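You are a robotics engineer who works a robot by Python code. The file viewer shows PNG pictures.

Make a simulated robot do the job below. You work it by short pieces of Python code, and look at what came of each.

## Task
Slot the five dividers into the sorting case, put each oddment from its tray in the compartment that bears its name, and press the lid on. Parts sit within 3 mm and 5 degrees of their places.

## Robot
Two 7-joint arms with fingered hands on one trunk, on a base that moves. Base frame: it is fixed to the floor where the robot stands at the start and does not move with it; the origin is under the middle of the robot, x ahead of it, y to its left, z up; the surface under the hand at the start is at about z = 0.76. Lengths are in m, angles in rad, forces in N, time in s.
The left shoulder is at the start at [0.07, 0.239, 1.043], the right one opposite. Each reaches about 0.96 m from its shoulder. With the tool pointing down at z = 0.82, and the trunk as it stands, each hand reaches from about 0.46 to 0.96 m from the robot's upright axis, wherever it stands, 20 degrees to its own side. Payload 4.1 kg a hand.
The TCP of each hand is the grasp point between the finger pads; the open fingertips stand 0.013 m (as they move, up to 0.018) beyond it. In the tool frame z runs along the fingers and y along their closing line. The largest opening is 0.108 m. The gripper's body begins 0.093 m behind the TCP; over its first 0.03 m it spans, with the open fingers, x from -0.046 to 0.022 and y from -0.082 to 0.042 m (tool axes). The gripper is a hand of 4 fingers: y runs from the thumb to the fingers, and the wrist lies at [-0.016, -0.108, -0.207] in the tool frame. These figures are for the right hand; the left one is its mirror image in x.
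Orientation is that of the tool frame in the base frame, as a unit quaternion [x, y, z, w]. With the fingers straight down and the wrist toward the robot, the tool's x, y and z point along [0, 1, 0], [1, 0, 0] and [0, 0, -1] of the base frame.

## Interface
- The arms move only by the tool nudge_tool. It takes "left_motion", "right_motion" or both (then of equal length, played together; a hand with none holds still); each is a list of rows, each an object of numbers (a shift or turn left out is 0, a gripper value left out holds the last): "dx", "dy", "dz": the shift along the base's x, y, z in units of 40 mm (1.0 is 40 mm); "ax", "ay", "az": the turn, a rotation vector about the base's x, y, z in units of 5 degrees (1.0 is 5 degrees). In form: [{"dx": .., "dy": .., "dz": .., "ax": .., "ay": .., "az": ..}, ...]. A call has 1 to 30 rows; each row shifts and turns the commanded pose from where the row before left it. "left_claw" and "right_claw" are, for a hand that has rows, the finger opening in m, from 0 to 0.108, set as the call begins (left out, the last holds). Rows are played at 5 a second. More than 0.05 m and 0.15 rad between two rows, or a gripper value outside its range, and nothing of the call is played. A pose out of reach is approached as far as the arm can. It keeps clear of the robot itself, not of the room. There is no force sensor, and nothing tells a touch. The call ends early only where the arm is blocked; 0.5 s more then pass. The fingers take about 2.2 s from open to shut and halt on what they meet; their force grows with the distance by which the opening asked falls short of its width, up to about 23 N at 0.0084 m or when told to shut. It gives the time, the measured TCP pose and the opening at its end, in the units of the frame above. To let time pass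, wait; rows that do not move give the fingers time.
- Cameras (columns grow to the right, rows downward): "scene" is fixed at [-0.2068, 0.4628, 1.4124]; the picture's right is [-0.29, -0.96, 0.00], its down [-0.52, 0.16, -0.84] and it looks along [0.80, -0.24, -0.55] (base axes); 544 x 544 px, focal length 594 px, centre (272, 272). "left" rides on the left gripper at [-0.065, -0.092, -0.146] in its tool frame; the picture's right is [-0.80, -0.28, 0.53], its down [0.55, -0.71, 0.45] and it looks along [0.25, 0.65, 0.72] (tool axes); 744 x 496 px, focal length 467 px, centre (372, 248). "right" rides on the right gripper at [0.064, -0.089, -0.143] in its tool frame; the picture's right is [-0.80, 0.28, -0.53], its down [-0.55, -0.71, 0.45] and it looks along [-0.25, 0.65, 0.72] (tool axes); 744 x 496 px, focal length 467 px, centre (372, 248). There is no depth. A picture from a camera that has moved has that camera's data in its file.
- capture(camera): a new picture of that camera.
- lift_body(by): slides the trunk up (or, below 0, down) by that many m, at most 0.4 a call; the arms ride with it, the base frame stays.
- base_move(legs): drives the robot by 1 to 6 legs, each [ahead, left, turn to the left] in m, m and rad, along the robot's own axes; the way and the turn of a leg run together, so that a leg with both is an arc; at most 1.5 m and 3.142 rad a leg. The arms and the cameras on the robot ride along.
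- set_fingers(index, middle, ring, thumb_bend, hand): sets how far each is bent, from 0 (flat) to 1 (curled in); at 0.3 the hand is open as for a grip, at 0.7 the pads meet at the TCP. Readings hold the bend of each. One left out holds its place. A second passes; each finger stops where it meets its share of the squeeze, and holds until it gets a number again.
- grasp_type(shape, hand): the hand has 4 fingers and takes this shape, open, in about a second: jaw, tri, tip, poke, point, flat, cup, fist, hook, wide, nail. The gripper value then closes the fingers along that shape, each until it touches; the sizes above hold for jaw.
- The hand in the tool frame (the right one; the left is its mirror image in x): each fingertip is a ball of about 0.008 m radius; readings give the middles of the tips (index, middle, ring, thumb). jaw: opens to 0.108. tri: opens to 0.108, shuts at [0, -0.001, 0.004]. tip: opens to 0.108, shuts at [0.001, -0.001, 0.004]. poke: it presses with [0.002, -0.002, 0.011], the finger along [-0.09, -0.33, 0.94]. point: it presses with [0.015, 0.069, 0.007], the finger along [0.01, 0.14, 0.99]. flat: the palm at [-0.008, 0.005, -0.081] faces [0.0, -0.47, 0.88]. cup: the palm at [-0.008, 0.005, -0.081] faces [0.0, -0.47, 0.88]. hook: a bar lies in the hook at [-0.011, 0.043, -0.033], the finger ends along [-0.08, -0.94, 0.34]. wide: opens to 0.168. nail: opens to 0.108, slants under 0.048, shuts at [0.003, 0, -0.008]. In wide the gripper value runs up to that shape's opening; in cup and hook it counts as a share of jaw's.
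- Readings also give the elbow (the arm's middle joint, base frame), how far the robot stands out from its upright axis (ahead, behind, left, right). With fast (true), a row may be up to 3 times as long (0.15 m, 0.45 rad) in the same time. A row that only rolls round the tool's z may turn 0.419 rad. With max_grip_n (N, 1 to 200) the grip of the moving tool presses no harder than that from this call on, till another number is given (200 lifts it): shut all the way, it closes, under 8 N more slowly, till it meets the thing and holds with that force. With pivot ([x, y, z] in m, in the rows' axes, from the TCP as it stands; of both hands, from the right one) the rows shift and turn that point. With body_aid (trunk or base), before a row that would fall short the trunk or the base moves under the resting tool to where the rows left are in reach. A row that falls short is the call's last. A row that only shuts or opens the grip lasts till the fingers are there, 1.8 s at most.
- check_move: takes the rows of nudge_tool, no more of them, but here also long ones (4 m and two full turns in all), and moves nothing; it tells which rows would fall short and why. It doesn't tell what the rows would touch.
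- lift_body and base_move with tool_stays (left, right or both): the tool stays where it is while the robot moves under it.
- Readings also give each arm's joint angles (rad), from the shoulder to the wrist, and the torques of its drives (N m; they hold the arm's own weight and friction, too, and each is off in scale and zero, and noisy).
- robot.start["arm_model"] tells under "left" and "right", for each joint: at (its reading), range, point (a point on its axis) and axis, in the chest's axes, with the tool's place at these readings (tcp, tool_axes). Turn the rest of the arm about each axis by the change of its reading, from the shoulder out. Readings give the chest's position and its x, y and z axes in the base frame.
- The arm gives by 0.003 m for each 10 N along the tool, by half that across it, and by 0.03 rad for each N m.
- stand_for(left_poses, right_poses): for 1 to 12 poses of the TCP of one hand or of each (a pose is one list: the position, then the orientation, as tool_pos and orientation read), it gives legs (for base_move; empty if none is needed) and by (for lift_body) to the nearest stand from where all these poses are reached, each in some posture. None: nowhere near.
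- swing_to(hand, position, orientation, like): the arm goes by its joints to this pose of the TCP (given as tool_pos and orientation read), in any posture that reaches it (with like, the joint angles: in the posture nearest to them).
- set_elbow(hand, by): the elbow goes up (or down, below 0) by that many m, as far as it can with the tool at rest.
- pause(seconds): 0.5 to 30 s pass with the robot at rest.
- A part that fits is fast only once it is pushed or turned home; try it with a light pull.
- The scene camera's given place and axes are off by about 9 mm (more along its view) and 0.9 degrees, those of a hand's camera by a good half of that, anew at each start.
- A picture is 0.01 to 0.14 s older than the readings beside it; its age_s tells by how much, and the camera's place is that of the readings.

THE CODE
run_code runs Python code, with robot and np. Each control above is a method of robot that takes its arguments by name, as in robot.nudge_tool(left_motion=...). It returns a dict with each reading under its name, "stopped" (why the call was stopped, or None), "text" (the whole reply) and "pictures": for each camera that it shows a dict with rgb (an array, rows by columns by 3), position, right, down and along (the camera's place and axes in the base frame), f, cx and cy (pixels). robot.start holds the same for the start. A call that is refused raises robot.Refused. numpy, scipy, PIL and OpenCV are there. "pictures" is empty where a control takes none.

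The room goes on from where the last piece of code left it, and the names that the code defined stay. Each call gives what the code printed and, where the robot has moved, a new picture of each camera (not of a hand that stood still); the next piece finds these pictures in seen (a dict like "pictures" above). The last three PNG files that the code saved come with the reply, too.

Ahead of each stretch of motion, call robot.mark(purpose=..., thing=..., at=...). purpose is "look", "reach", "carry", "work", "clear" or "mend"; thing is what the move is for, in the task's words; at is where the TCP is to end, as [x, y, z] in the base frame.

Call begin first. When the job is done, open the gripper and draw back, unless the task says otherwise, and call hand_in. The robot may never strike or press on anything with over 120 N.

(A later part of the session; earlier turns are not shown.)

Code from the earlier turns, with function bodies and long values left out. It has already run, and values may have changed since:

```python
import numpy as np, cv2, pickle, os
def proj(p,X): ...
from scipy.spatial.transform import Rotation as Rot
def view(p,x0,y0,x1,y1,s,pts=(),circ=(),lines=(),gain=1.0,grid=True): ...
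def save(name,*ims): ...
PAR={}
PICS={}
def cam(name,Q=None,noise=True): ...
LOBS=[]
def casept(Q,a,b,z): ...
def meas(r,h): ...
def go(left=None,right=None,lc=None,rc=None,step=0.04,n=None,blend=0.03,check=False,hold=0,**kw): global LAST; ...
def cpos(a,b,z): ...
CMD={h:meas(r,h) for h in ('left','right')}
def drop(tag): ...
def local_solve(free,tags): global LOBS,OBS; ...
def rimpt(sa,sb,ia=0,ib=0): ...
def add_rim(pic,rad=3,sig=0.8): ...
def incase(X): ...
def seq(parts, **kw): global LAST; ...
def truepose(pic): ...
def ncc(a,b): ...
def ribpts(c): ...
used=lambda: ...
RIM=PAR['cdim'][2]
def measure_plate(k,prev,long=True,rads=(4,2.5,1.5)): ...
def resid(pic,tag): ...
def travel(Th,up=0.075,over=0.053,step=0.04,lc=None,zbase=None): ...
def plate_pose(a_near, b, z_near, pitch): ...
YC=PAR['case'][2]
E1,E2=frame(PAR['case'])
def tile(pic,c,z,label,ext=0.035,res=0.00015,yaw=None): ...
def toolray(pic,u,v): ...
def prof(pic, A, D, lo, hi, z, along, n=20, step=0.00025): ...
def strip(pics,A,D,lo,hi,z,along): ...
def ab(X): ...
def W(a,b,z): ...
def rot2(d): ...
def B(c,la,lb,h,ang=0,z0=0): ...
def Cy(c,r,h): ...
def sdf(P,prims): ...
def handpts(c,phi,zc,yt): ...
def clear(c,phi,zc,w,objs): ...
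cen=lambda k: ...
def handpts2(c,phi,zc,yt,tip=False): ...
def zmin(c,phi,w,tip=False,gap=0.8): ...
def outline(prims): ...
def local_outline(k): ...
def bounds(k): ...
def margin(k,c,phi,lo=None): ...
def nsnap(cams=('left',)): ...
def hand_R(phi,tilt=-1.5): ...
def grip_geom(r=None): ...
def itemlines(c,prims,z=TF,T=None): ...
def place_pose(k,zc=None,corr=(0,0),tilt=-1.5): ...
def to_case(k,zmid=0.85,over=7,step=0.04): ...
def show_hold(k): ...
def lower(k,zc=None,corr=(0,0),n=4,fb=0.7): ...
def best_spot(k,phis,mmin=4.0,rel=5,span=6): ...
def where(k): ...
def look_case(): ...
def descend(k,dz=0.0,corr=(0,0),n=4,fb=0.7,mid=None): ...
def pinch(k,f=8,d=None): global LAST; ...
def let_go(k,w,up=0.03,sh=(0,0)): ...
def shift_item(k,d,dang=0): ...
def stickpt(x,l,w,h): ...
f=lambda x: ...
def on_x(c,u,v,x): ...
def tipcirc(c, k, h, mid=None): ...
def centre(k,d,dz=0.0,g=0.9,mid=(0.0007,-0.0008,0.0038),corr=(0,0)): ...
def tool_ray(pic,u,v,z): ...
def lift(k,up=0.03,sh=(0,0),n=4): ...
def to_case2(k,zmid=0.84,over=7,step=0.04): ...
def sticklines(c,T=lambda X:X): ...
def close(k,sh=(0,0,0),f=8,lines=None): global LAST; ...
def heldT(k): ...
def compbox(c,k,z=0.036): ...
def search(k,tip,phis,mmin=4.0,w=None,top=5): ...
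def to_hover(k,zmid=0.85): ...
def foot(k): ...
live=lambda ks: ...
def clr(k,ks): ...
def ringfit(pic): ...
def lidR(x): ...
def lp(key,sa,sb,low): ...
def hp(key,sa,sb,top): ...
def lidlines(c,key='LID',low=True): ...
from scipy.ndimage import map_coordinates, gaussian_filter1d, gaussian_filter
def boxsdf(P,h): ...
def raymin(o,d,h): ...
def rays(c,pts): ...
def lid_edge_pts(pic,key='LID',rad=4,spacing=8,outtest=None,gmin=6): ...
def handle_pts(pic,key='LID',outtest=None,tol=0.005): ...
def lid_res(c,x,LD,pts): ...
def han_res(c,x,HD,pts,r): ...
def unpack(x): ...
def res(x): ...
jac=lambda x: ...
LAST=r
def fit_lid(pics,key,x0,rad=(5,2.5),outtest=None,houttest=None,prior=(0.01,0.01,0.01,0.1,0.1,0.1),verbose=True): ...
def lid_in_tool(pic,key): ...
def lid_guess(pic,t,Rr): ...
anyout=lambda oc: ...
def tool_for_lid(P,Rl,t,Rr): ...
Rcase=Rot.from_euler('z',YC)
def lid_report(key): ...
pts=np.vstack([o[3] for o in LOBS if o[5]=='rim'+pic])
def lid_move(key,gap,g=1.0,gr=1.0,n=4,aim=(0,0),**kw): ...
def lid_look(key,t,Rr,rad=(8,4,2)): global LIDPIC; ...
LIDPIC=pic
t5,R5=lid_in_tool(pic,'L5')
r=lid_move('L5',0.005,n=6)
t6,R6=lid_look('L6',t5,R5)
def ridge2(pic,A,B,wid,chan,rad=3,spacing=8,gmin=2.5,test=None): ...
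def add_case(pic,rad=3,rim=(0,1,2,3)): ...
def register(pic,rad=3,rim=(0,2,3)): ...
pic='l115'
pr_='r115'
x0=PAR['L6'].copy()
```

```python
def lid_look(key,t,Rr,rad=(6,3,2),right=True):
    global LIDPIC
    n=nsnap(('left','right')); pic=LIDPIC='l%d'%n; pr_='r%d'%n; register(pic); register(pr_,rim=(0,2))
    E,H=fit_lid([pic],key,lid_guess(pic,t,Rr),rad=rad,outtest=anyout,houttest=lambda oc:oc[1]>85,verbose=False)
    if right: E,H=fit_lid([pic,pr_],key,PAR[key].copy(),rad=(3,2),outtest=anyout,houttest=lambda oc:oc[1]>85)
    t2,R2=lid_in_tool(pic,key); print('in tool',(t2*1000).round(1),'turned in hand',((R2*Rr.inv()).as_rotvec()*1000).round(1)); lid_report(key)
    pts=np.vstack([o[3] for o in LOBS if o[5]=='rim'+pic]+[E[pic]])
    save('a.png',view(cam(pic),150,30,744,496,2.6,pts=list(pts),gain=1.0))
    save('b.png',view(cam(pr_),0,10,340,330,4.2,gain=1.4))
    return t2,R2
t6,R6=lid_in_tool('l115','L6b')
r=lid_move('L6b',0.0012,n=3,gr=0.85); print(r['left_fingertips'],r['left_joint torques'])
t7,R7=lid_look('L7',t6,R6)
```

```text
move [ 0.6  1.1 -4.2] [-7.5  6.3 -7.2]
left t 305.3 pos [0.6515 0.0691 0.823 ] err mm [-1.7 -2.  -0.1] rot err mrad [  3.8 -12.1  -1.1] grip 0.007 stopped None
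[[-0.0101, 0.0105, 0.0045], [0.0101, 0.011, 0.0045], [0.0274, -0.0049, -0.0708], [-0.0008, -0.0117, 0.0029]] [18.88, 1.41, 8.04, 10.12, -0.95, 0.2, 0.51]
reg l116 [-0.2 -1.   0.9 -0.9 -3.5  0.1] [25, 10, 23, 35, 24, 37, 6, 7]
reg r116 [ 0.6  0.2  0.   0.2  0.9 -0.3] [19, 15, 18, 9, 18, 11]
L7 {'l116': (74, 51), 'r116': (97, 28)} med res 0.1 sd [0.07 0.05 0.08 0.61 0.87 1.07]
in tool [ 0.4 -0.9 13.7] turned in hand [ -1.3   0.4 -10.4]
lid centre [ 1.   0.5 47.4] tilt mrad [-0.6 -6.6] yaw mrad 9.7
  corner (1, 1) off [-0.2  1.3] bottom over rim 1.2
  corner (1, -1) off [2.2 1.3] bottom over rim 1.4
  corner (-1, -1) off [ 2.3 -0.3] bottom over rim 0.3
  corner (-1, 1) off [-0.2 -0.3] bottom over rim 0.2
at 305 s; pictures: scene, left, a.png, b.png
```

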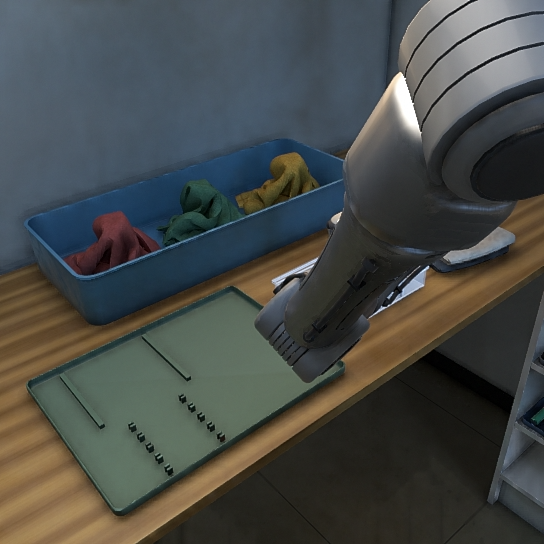

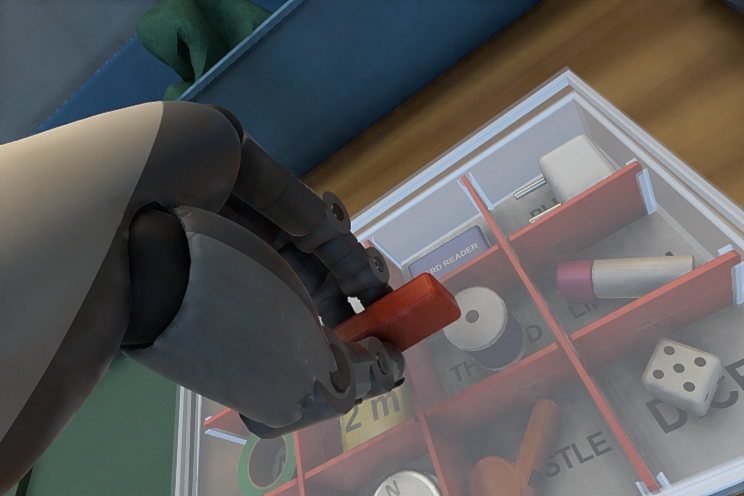

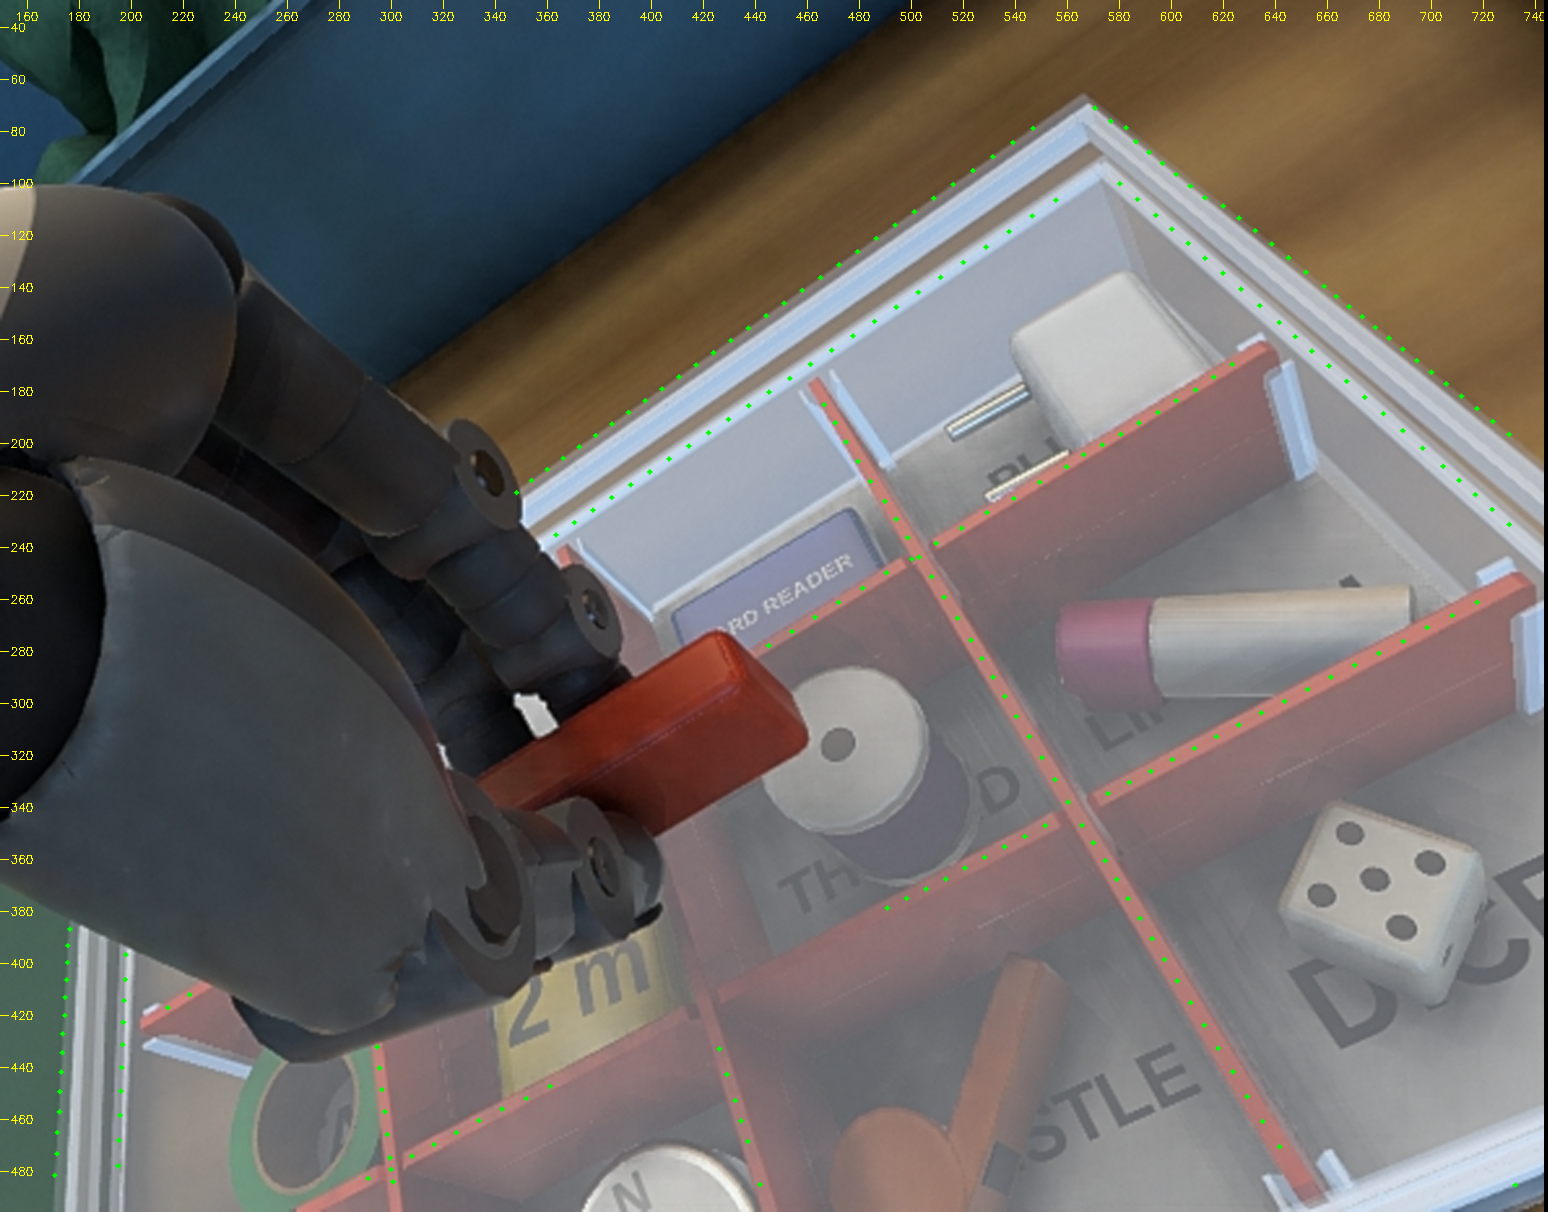

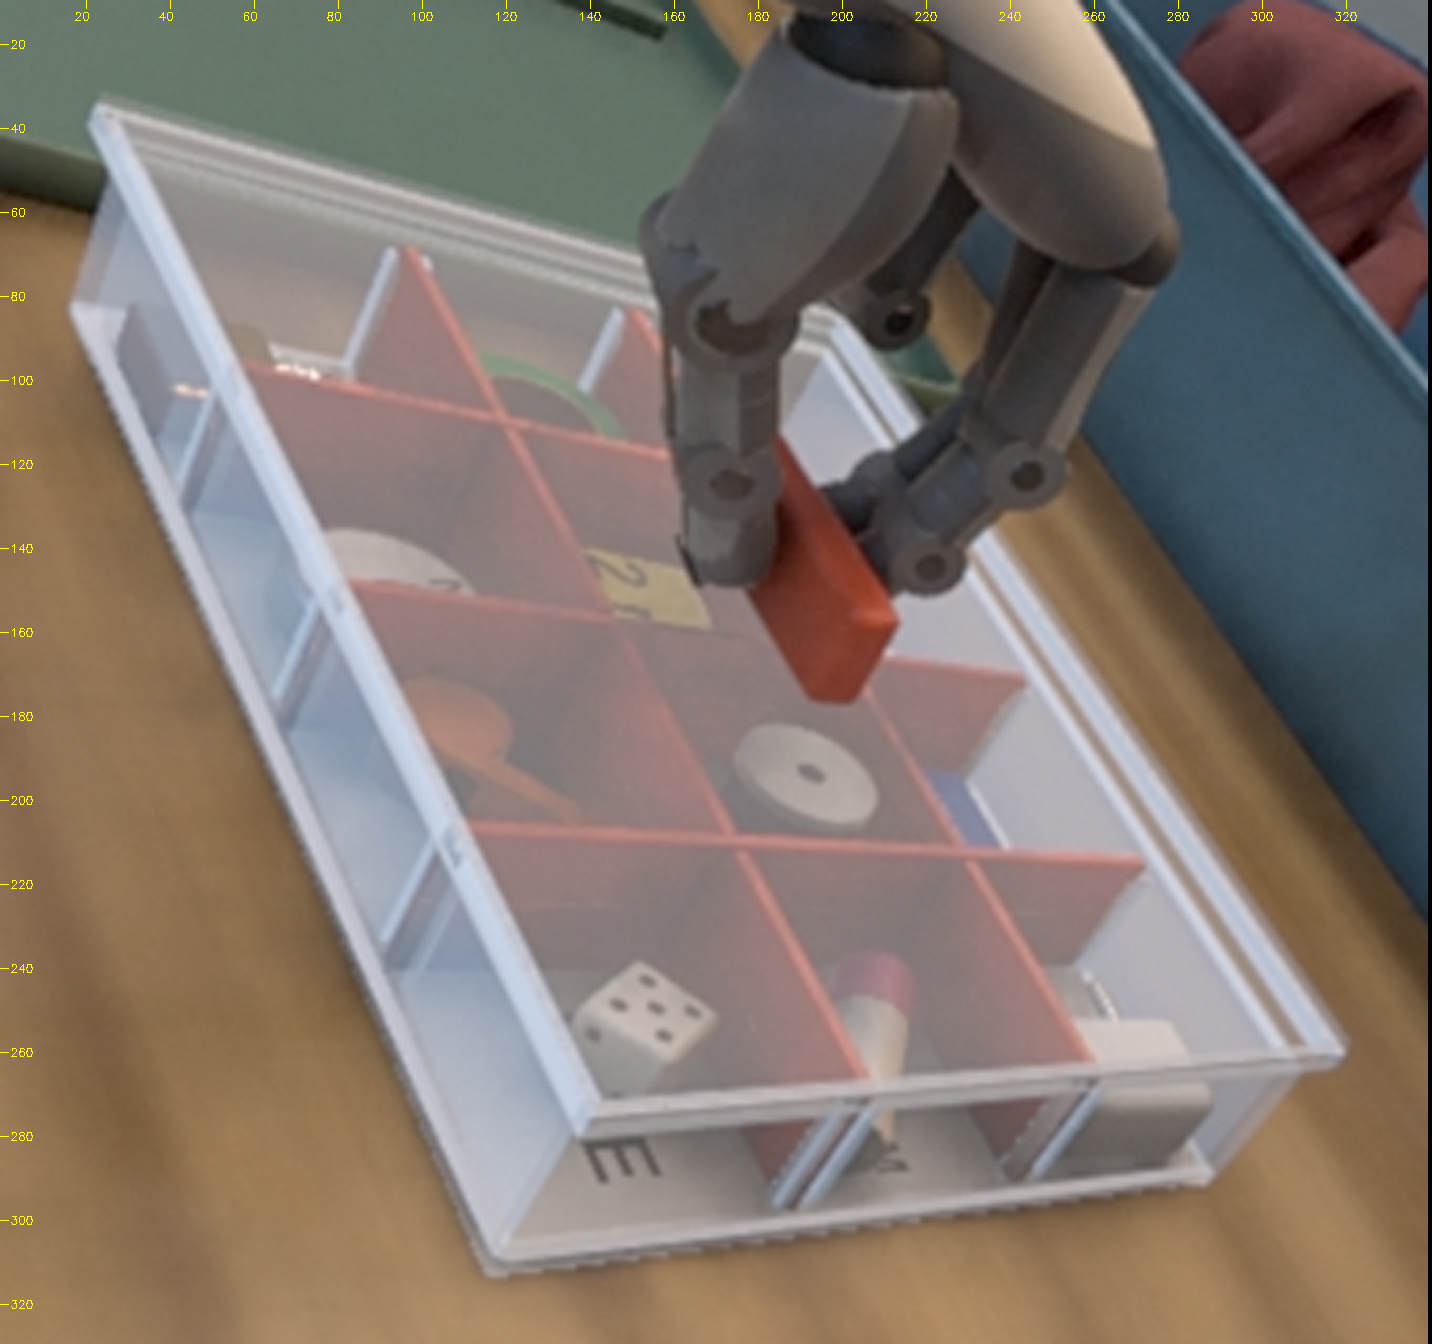

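```python
x=PAR['L7']; p,R=CMD['left']; pt,Rt=truepose(LIDPIC)
dR=Rot.from_rotvec([0,0,-0.0145])*Rot.from_rotvec(0.004*E2); sh=-0.0008*E1-0.0004*E2
dp=x[:3]+sh+dR.apply(pt-x[:3])-pt
r=seq([([(p+dp,dR*R)],2),([(p+dp+[0,0,-0.0032],dR*R)],2)]); print(r['left_fingertips'])
t8,R8=lid_look('L8',t7,R7)
```

```text
left t 306.6 pos [0.6491 0.0673 0.8231] err mm [-3.6 -3.1  3.2] rot err mrad [ 3.9 -7.4 -1. ] grip 0.007 stopped None
[18.53, 1.68, 7.76, 9.99, -0.97, 0.24, 0.52]
[[-0.0101, 0.0105, 0.0045], [0.0099, 0.0117, 0.003], [0.0274, -0.0049, -0.0708], [0.0003, -0.0115, 0.0025]]
reg l117 [-0.2 -0.5  0.8 -0.9 -1.6 -0.9] [26, 10, 16, 37, 22, 36, 7, 7]
reg r117 [ 0.6  0.2  0.3 -0.3  1.7 -1.4] [19, 14, 13, 5, 8, 4]
L8 {'l117': (73, 50), 'r117': (72, 15)} med res 0.22 sd [0.09 0.1  0.12 0.74 1.03 1.41]
in tool [ 0.4 -0.8 14. ] turned in hand [-14.7   2.2  -5.8]
lid centre [-1.8  0.3 45.2] tilt mrad [  1.  -12.8] yaw mrad 2.0
  corner (1, 1) off [-1.9  0.5] bottom over rim -0.2
  corner (1, -1) off [-1.4  0.5] bottom over rim -0.5
  corner (-1, -1) off [-1.4  0.2] bottom over rim -2.6
  corner (-1, 1) off [-1.9  0.2] bottom over rim -2.3
at 307 s; pictures: scene, a.png, b.png
```

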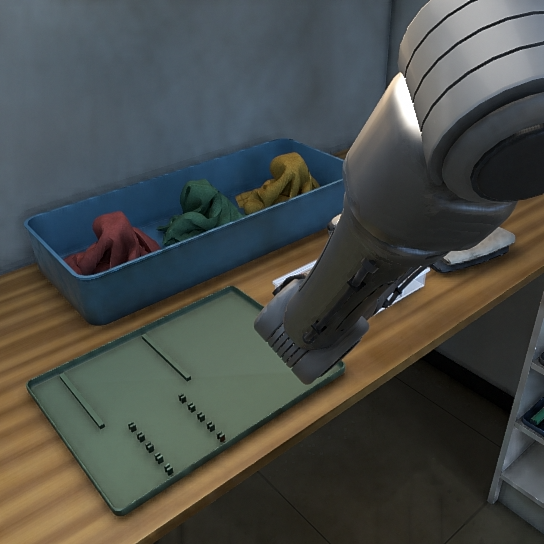

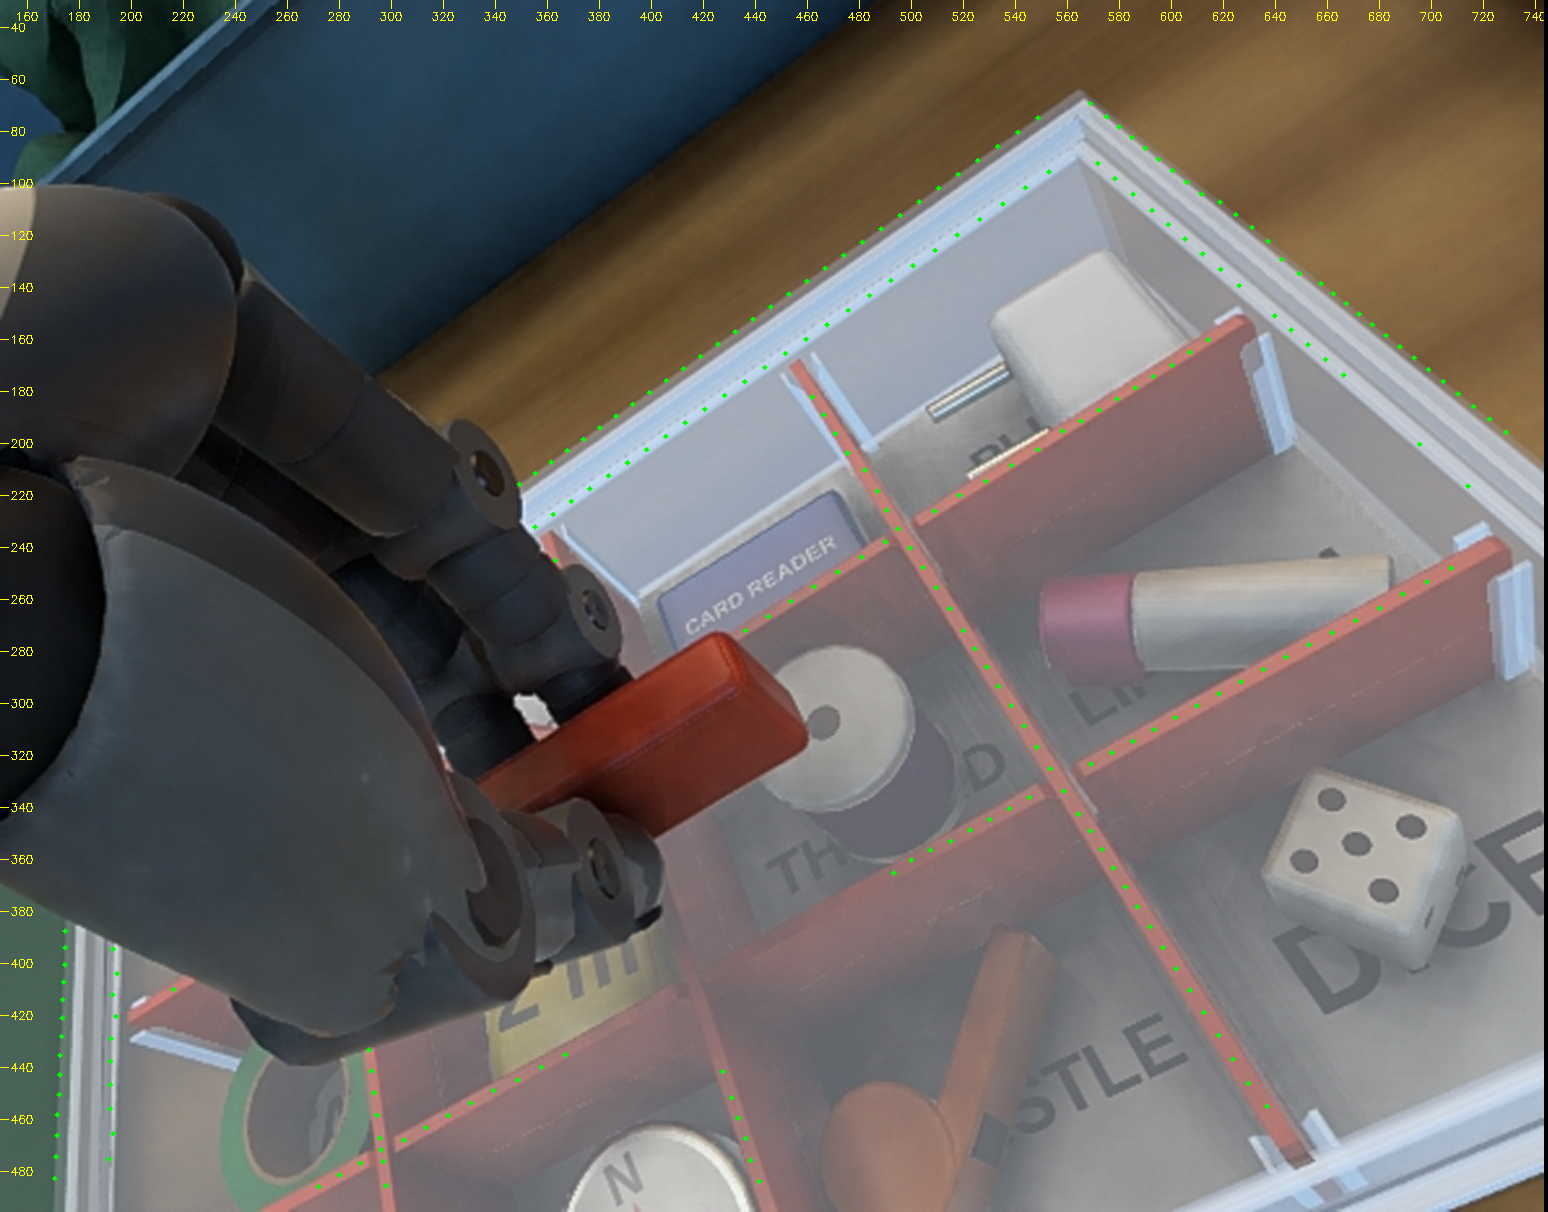

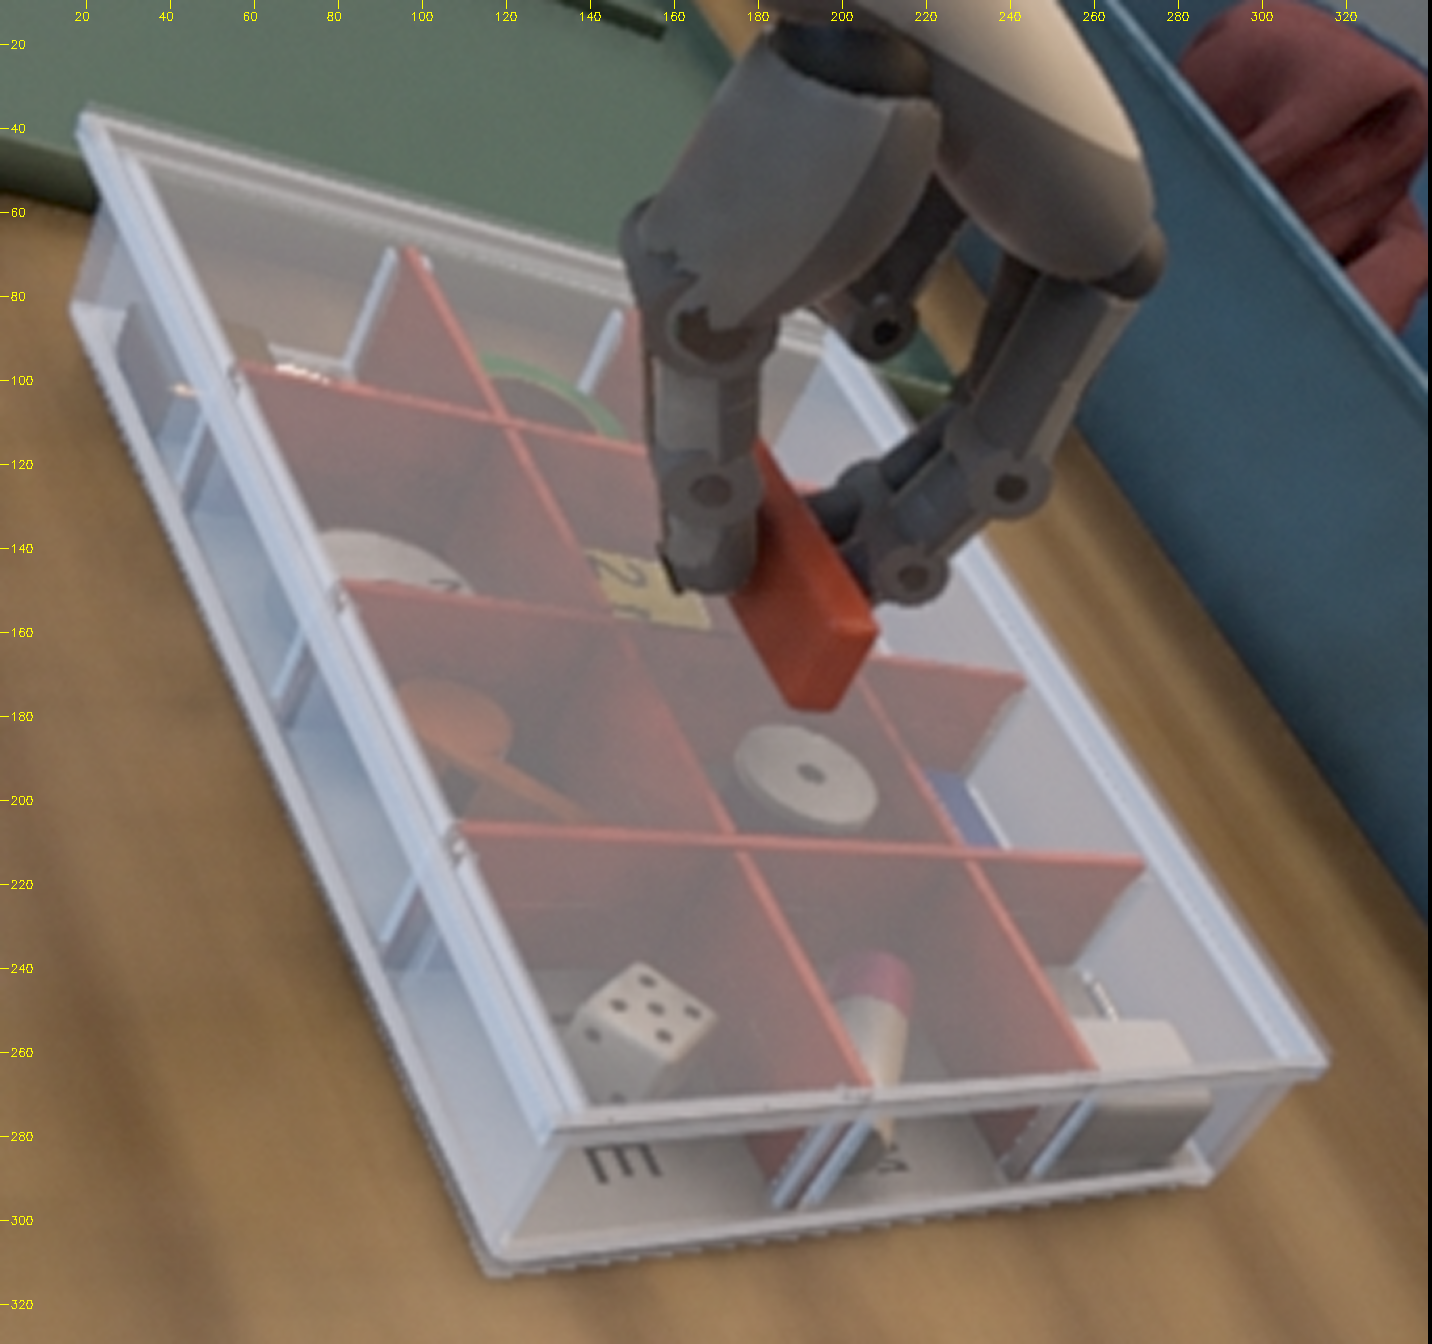

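```python
print(CMD['left'][0],CMD['left'][1].as_quat()); print(meas(LAST,'left'))
print(PAR.keys()); print(PAR['L8'],PAR['LD'])
```

```text
[0.6527 0.0704 0.8199] [0.5476 0.8363 0.0214 0.017 ]
(array([0.6491, 0.0673, 0.8231]), Rotation.from_matrix(array([[-0.3988,  0.9151,  0.0592],
                            [ 0.917 ,  0.3983,  0.021 ],
                            [-0.0044,  0.0626, -0.998 ]])))
dict_keys(['scene', 'left', 'right', 'n_l0', 'n_r0', 'z0', 'case', 'cdim', 'ddim', 'dtop', 'l1', 'l2', 's1', 's2', 's3', 'notch', 'lid', 'ldim', 'n_l1', 'n_r1', 'blk1', 'blk2', 'st1', 'hook', 'n_l2', 'n_l3', 'n_l4', 'pl', 'h4', 'n_l5', 'n_r5', 'rib', 'h5', 'n_l6', 'n_r6', 'h6', 'n_l7', 'n_r7', 'h7', 'n_l8', 'n_r8', 'h8', 't1', 'n_l9', 'h9', 'n_l10', 'h10', 'n_l11', 'n_r11', 'h11', 'n_l12', 'n_r12', 'h12', 'n_l13', 'n_r13', 'h13', 'n_l14', 'n_r14', 'h14', 'n_l15', 'h15', 'n_l16', 'h16', 'n_l17', 'n_r17', 'h17', 'n_l18', 'n_r18', 'h18', 'n_l19', 'n_r19', 'h19', 'n_l20', 'n_r20', 'h20', 'n_l21', 'h21', 'n_l22', 'h22', 'n_l23', 'n_r23', 'h23', 'n_l24', 'n_r24', 'h24', 'n_l25', 'n_r25', 'h25', 'n_l26', 'n_r26', 'h26', 'n_l27', 'n_r27', 'h27', 'n_l28', 'n_r28', 'h28', 't2', 'n_l29', 'h29', 'n_l30', 'h30', 'n_l31', 'n_r31', 'h31', 'n_l32', 'n_r32', 'h32', 'n_l33', 'n_r33', 'h33', 'n_l34', 'n_r34', 'h34', 'f_dice', 'f_compass', 'f_padlock', 'f_cell', 'f_stick', 'f_tapem', 'f_pin', 'f_whistle', 'f_whistlec', 'f_card', 'f_tape', 'f_balm', 'f_thread', 'n_l35', 'n_r35', 'n_l36', 'n_l37', 'n_l38', 'n_r38', 'n_l39', 'n_r39', 'n_l40', 'n_r40', 'n_l41', 'n_l42', 'n_l43', 'n_r43', 'n_l44', 'n_r44', 'n_l45', 'n_r45', 'n_l46', 'n_l47', 'n_l48', 'n_r48', 'n_l49', 'n_r49', 'n_l50', 'n_r50', 'n_l51', 'n_l52', 'n_l53', 'n_r53', 'n_l54', 'n_r54', 'n_l55', 'n_r55', 'n_l56', 'n_l57', 'n_r57', 'n_l58',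 'n_l59', 'n_r59', 'n_l60', 'n_l61', 'n_r61', 'n_l62', 'n_r62', 'n_l63', 'n_r63', 'n_l64', 'n_l65', 'n_l66', 'n_l67', 'n_l68', 'n_r68', 'n_l69', 'n_r69', 'n_l70', 'n_r70', 'n_l71', 'n_l72', 'n_l73', 'n_l74', 'n_r74', 'n_l75', 'n_r75', 'n_l76', 'n_r76', 'n_l77', 'n_l78', 'n_l79', 'n_r79', 'n_l80', 'n_r80', 'n_l81', 'n_r81', 'n_l82', 'n_l83', 'n_l84', 'n_l85', 'n_r85', 'n_l86', 'n_r86', 'n_l87', 'n_r87', 'n_l88', 'n_l89', 'n_l90', 'n_r90', 'n_l91', 'n_r91', 'n_l92', 'n_r92', 'n_l93', 'n_l94', 'n_l95', 'n_r95', 'n_l96', 'n_r96', 'n_l97', 'n_r97', 'n_l98', 'n_l99', 'n_l100', 'n_l101', 'n_r101', 'n_l102', 'n_r102', 'n_l103', 'n_r103', 'n_l104', 'n_l105', 'n_l106', 'n_l107', 'n_r107', 'n_l108', 'n_r108', 'n_l109', 'n_r109', 'LID', 'LD', 'HD', 'n_l110', 'n_r110', 'L1', 'n_l111', 'L2', 'n_l112', 'L3', 'n_l113', 'n_r113', 'L4', 'n_l114', 'n_r114', 'L5', 'n_l115', 'n_r115', 'L6', 'L6b', 'n_l116', 'n_r116', 'L7', 'n_l117', 'n_r117', 'L8'])
[ 0.6497  0.0682  0.8082  0.001  -0.0128  0.4044] [0.1623 0.2515 0.0089]
at 307 s; pictures: none, as the robot has not moved
```

```python
lid_report('L8')
save('a.png',view(cam('l117'),0,0,744,496,1.8,gain=1.0))
save('b.png',view(cam('r117'),0,10,340,330,4.2,gain=1.4))
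print(LAST['left_joint torques'])
```

```text
lid centre [-1.8  0.3 45.2] tilt mrad [  1.  -12.8] yaw mrad 2.0
  corner (1, 1) off [-1.9  0.5] bottom over rim -0.2
  corner (1, -1) off [-1.4  0.5] bottom over rim -0.5
  corner (-1, -1) off [-1.4  0.2] bottom over rim -2.6
  corner (-1, 1) off [-1.9  0.2] bottom over rim -2.3
[18.53, 1.68, 7.76, 9.99, -0.97, 0.24, 0.52]
at 307 s; pictures: a.png, b.png
```

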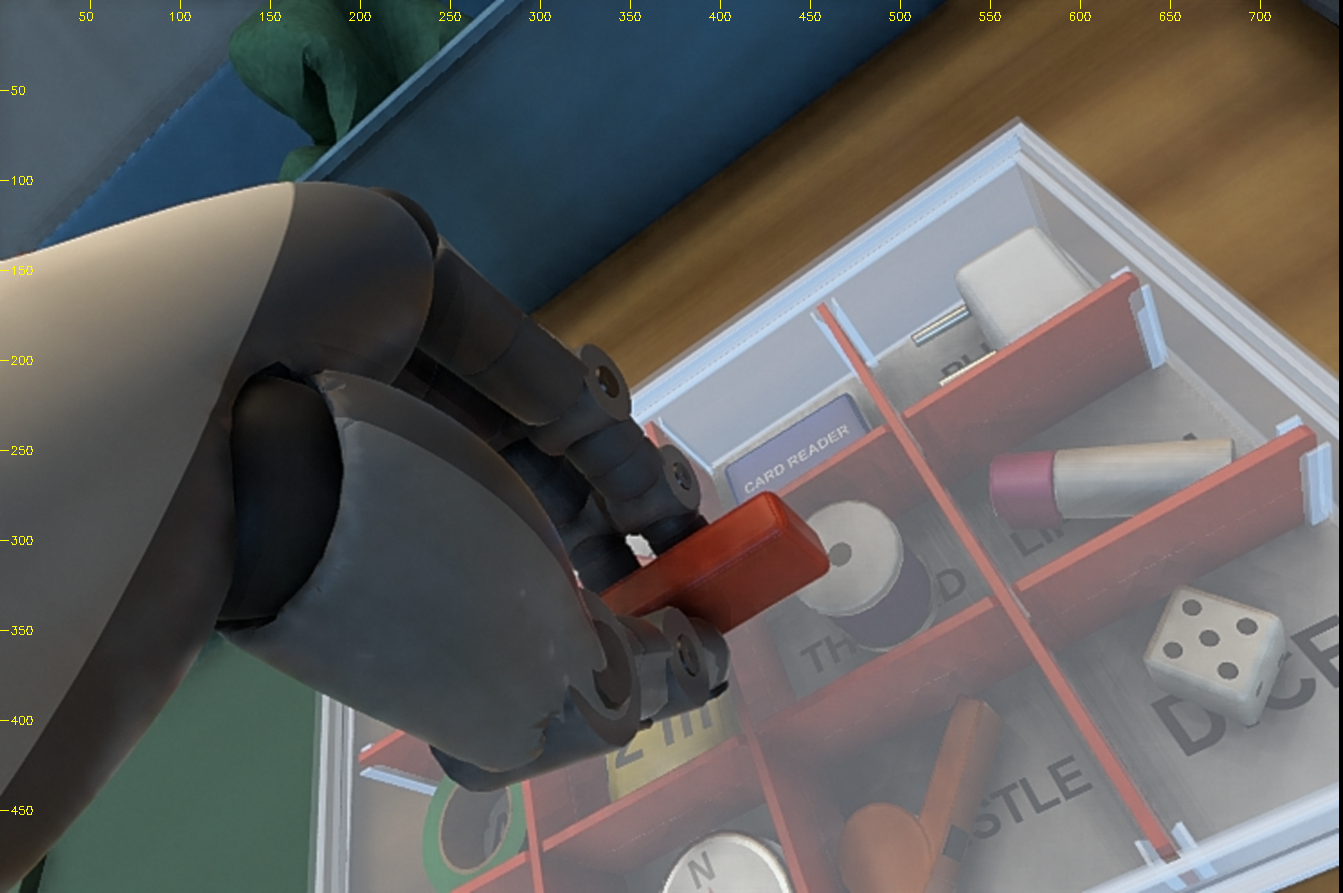

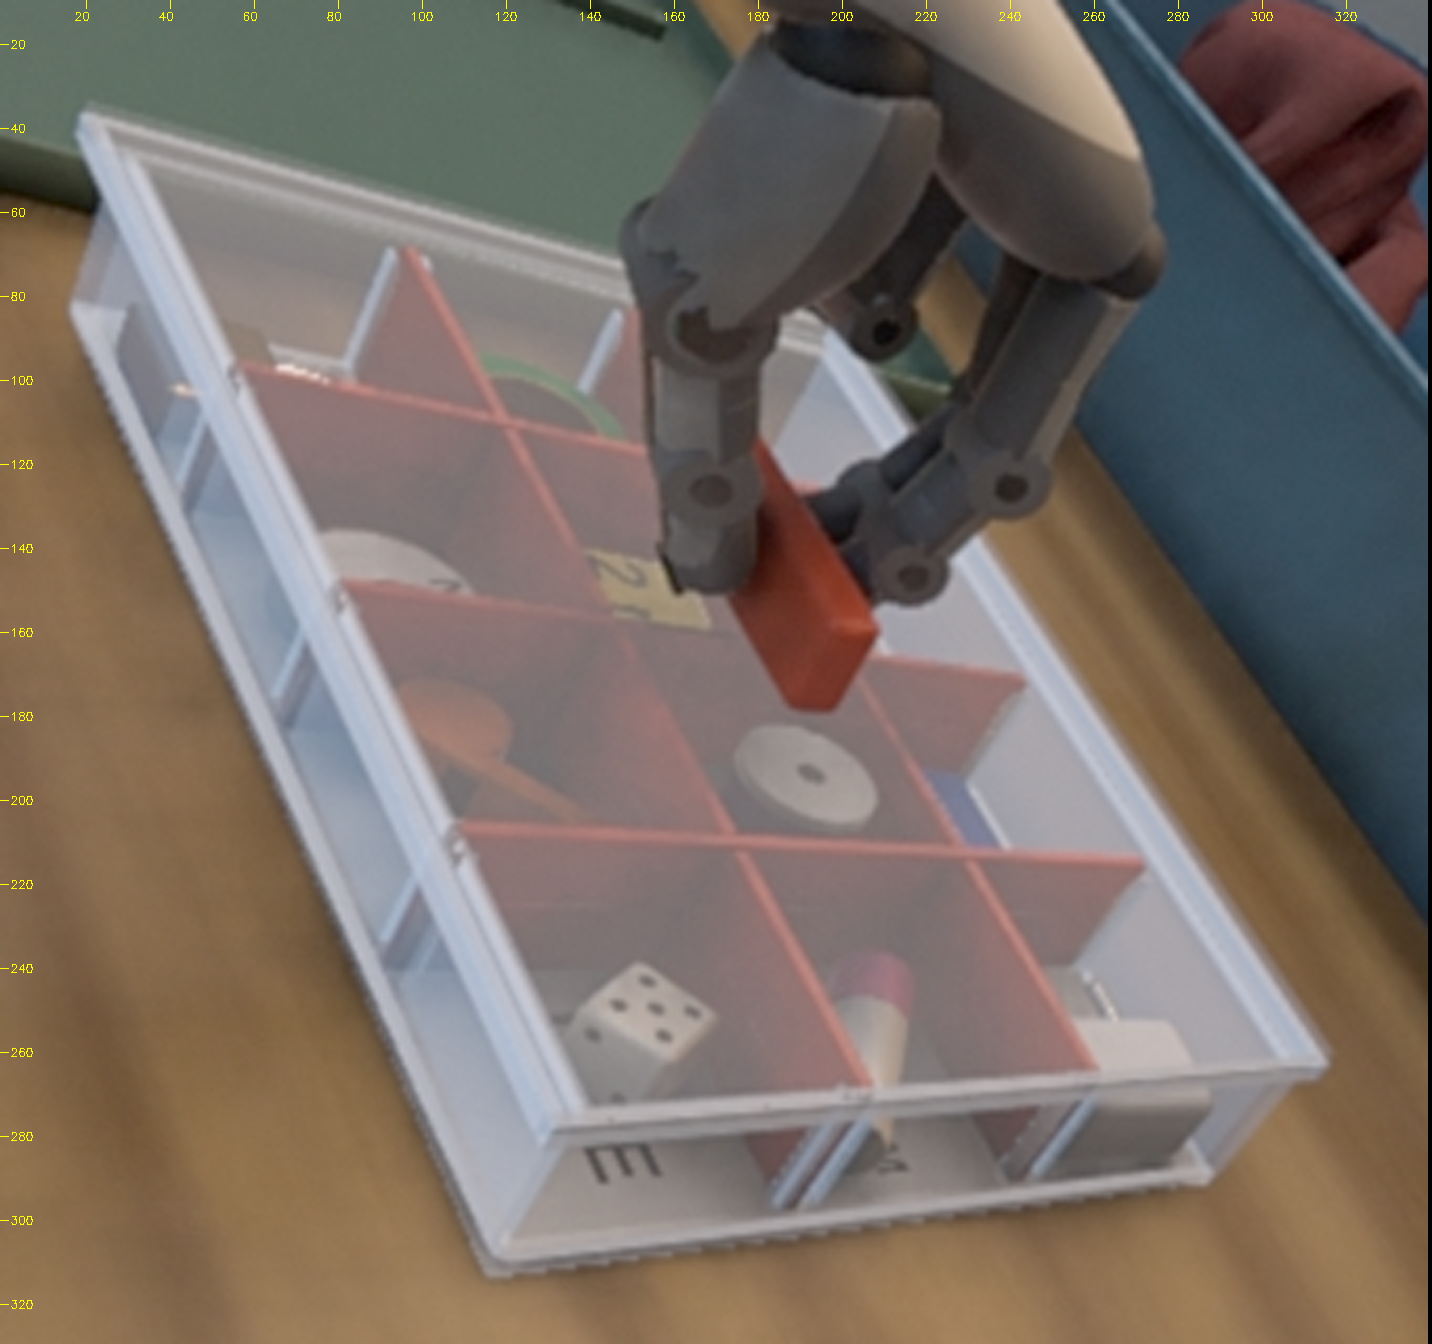

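```python
p,R=CMD['left']; print(E1)
e1=np.r_[E1[:2],0]
go(left=[(p+e1*0.0015+[0,0,-0.001],R)],n=2)
print(LAST['left_joint torques'])
t9,R9=lid_look('L9',t8,R8)
```

```text
[0.9201 0.3916 0.    ]
left t 307.5 pos [0.6515 0.0677 0.82  ] err mm [-2.5 -3.3  1.1] rot err mrad [ 3.9 -7.4 -1. ] grip 0.007 stopped None
[19.24, 2.14, 7.82, 10.09, -0.96, 0.23, 0.5]
reg l118 [-0.5 -0.9  0.4  0.4 -1.5 -1.1] [26, 18, 39, 24, 37, 7, 6]
reg r118 [ 0.6  0.2  0.2 -0.1  1.4 -0.9] [20, 15, 9, 4, 4, 3]
L9 {'l118': (74, 52), 'r118': (85, 13)} med res 0.16 sd [0.07 0.06 0.08 0.64 0.93 1.2 ]
in tool [ 0.4 -1.  13.9] turned in hand [ 9.4 -0.5  3.1]
lid centre [ 0.4  0.1 44.2] tilt mrad [ 1.2 -4.1] yaw mrad -2.0
  corner (1, 1) off [ 0.7 -0.1] bottom over rim -1.9
  corner (1, -1) off [ 0.2 -0.1] bottom over rim -2.2
  corner (-1, -1) off [0.2 0.2] bottom over rim -2.8
  corner (-1, 1) off [0.7 0.2] bottom over rim -2.6
at 307 s; pictures: scene, a.png, b.png
```

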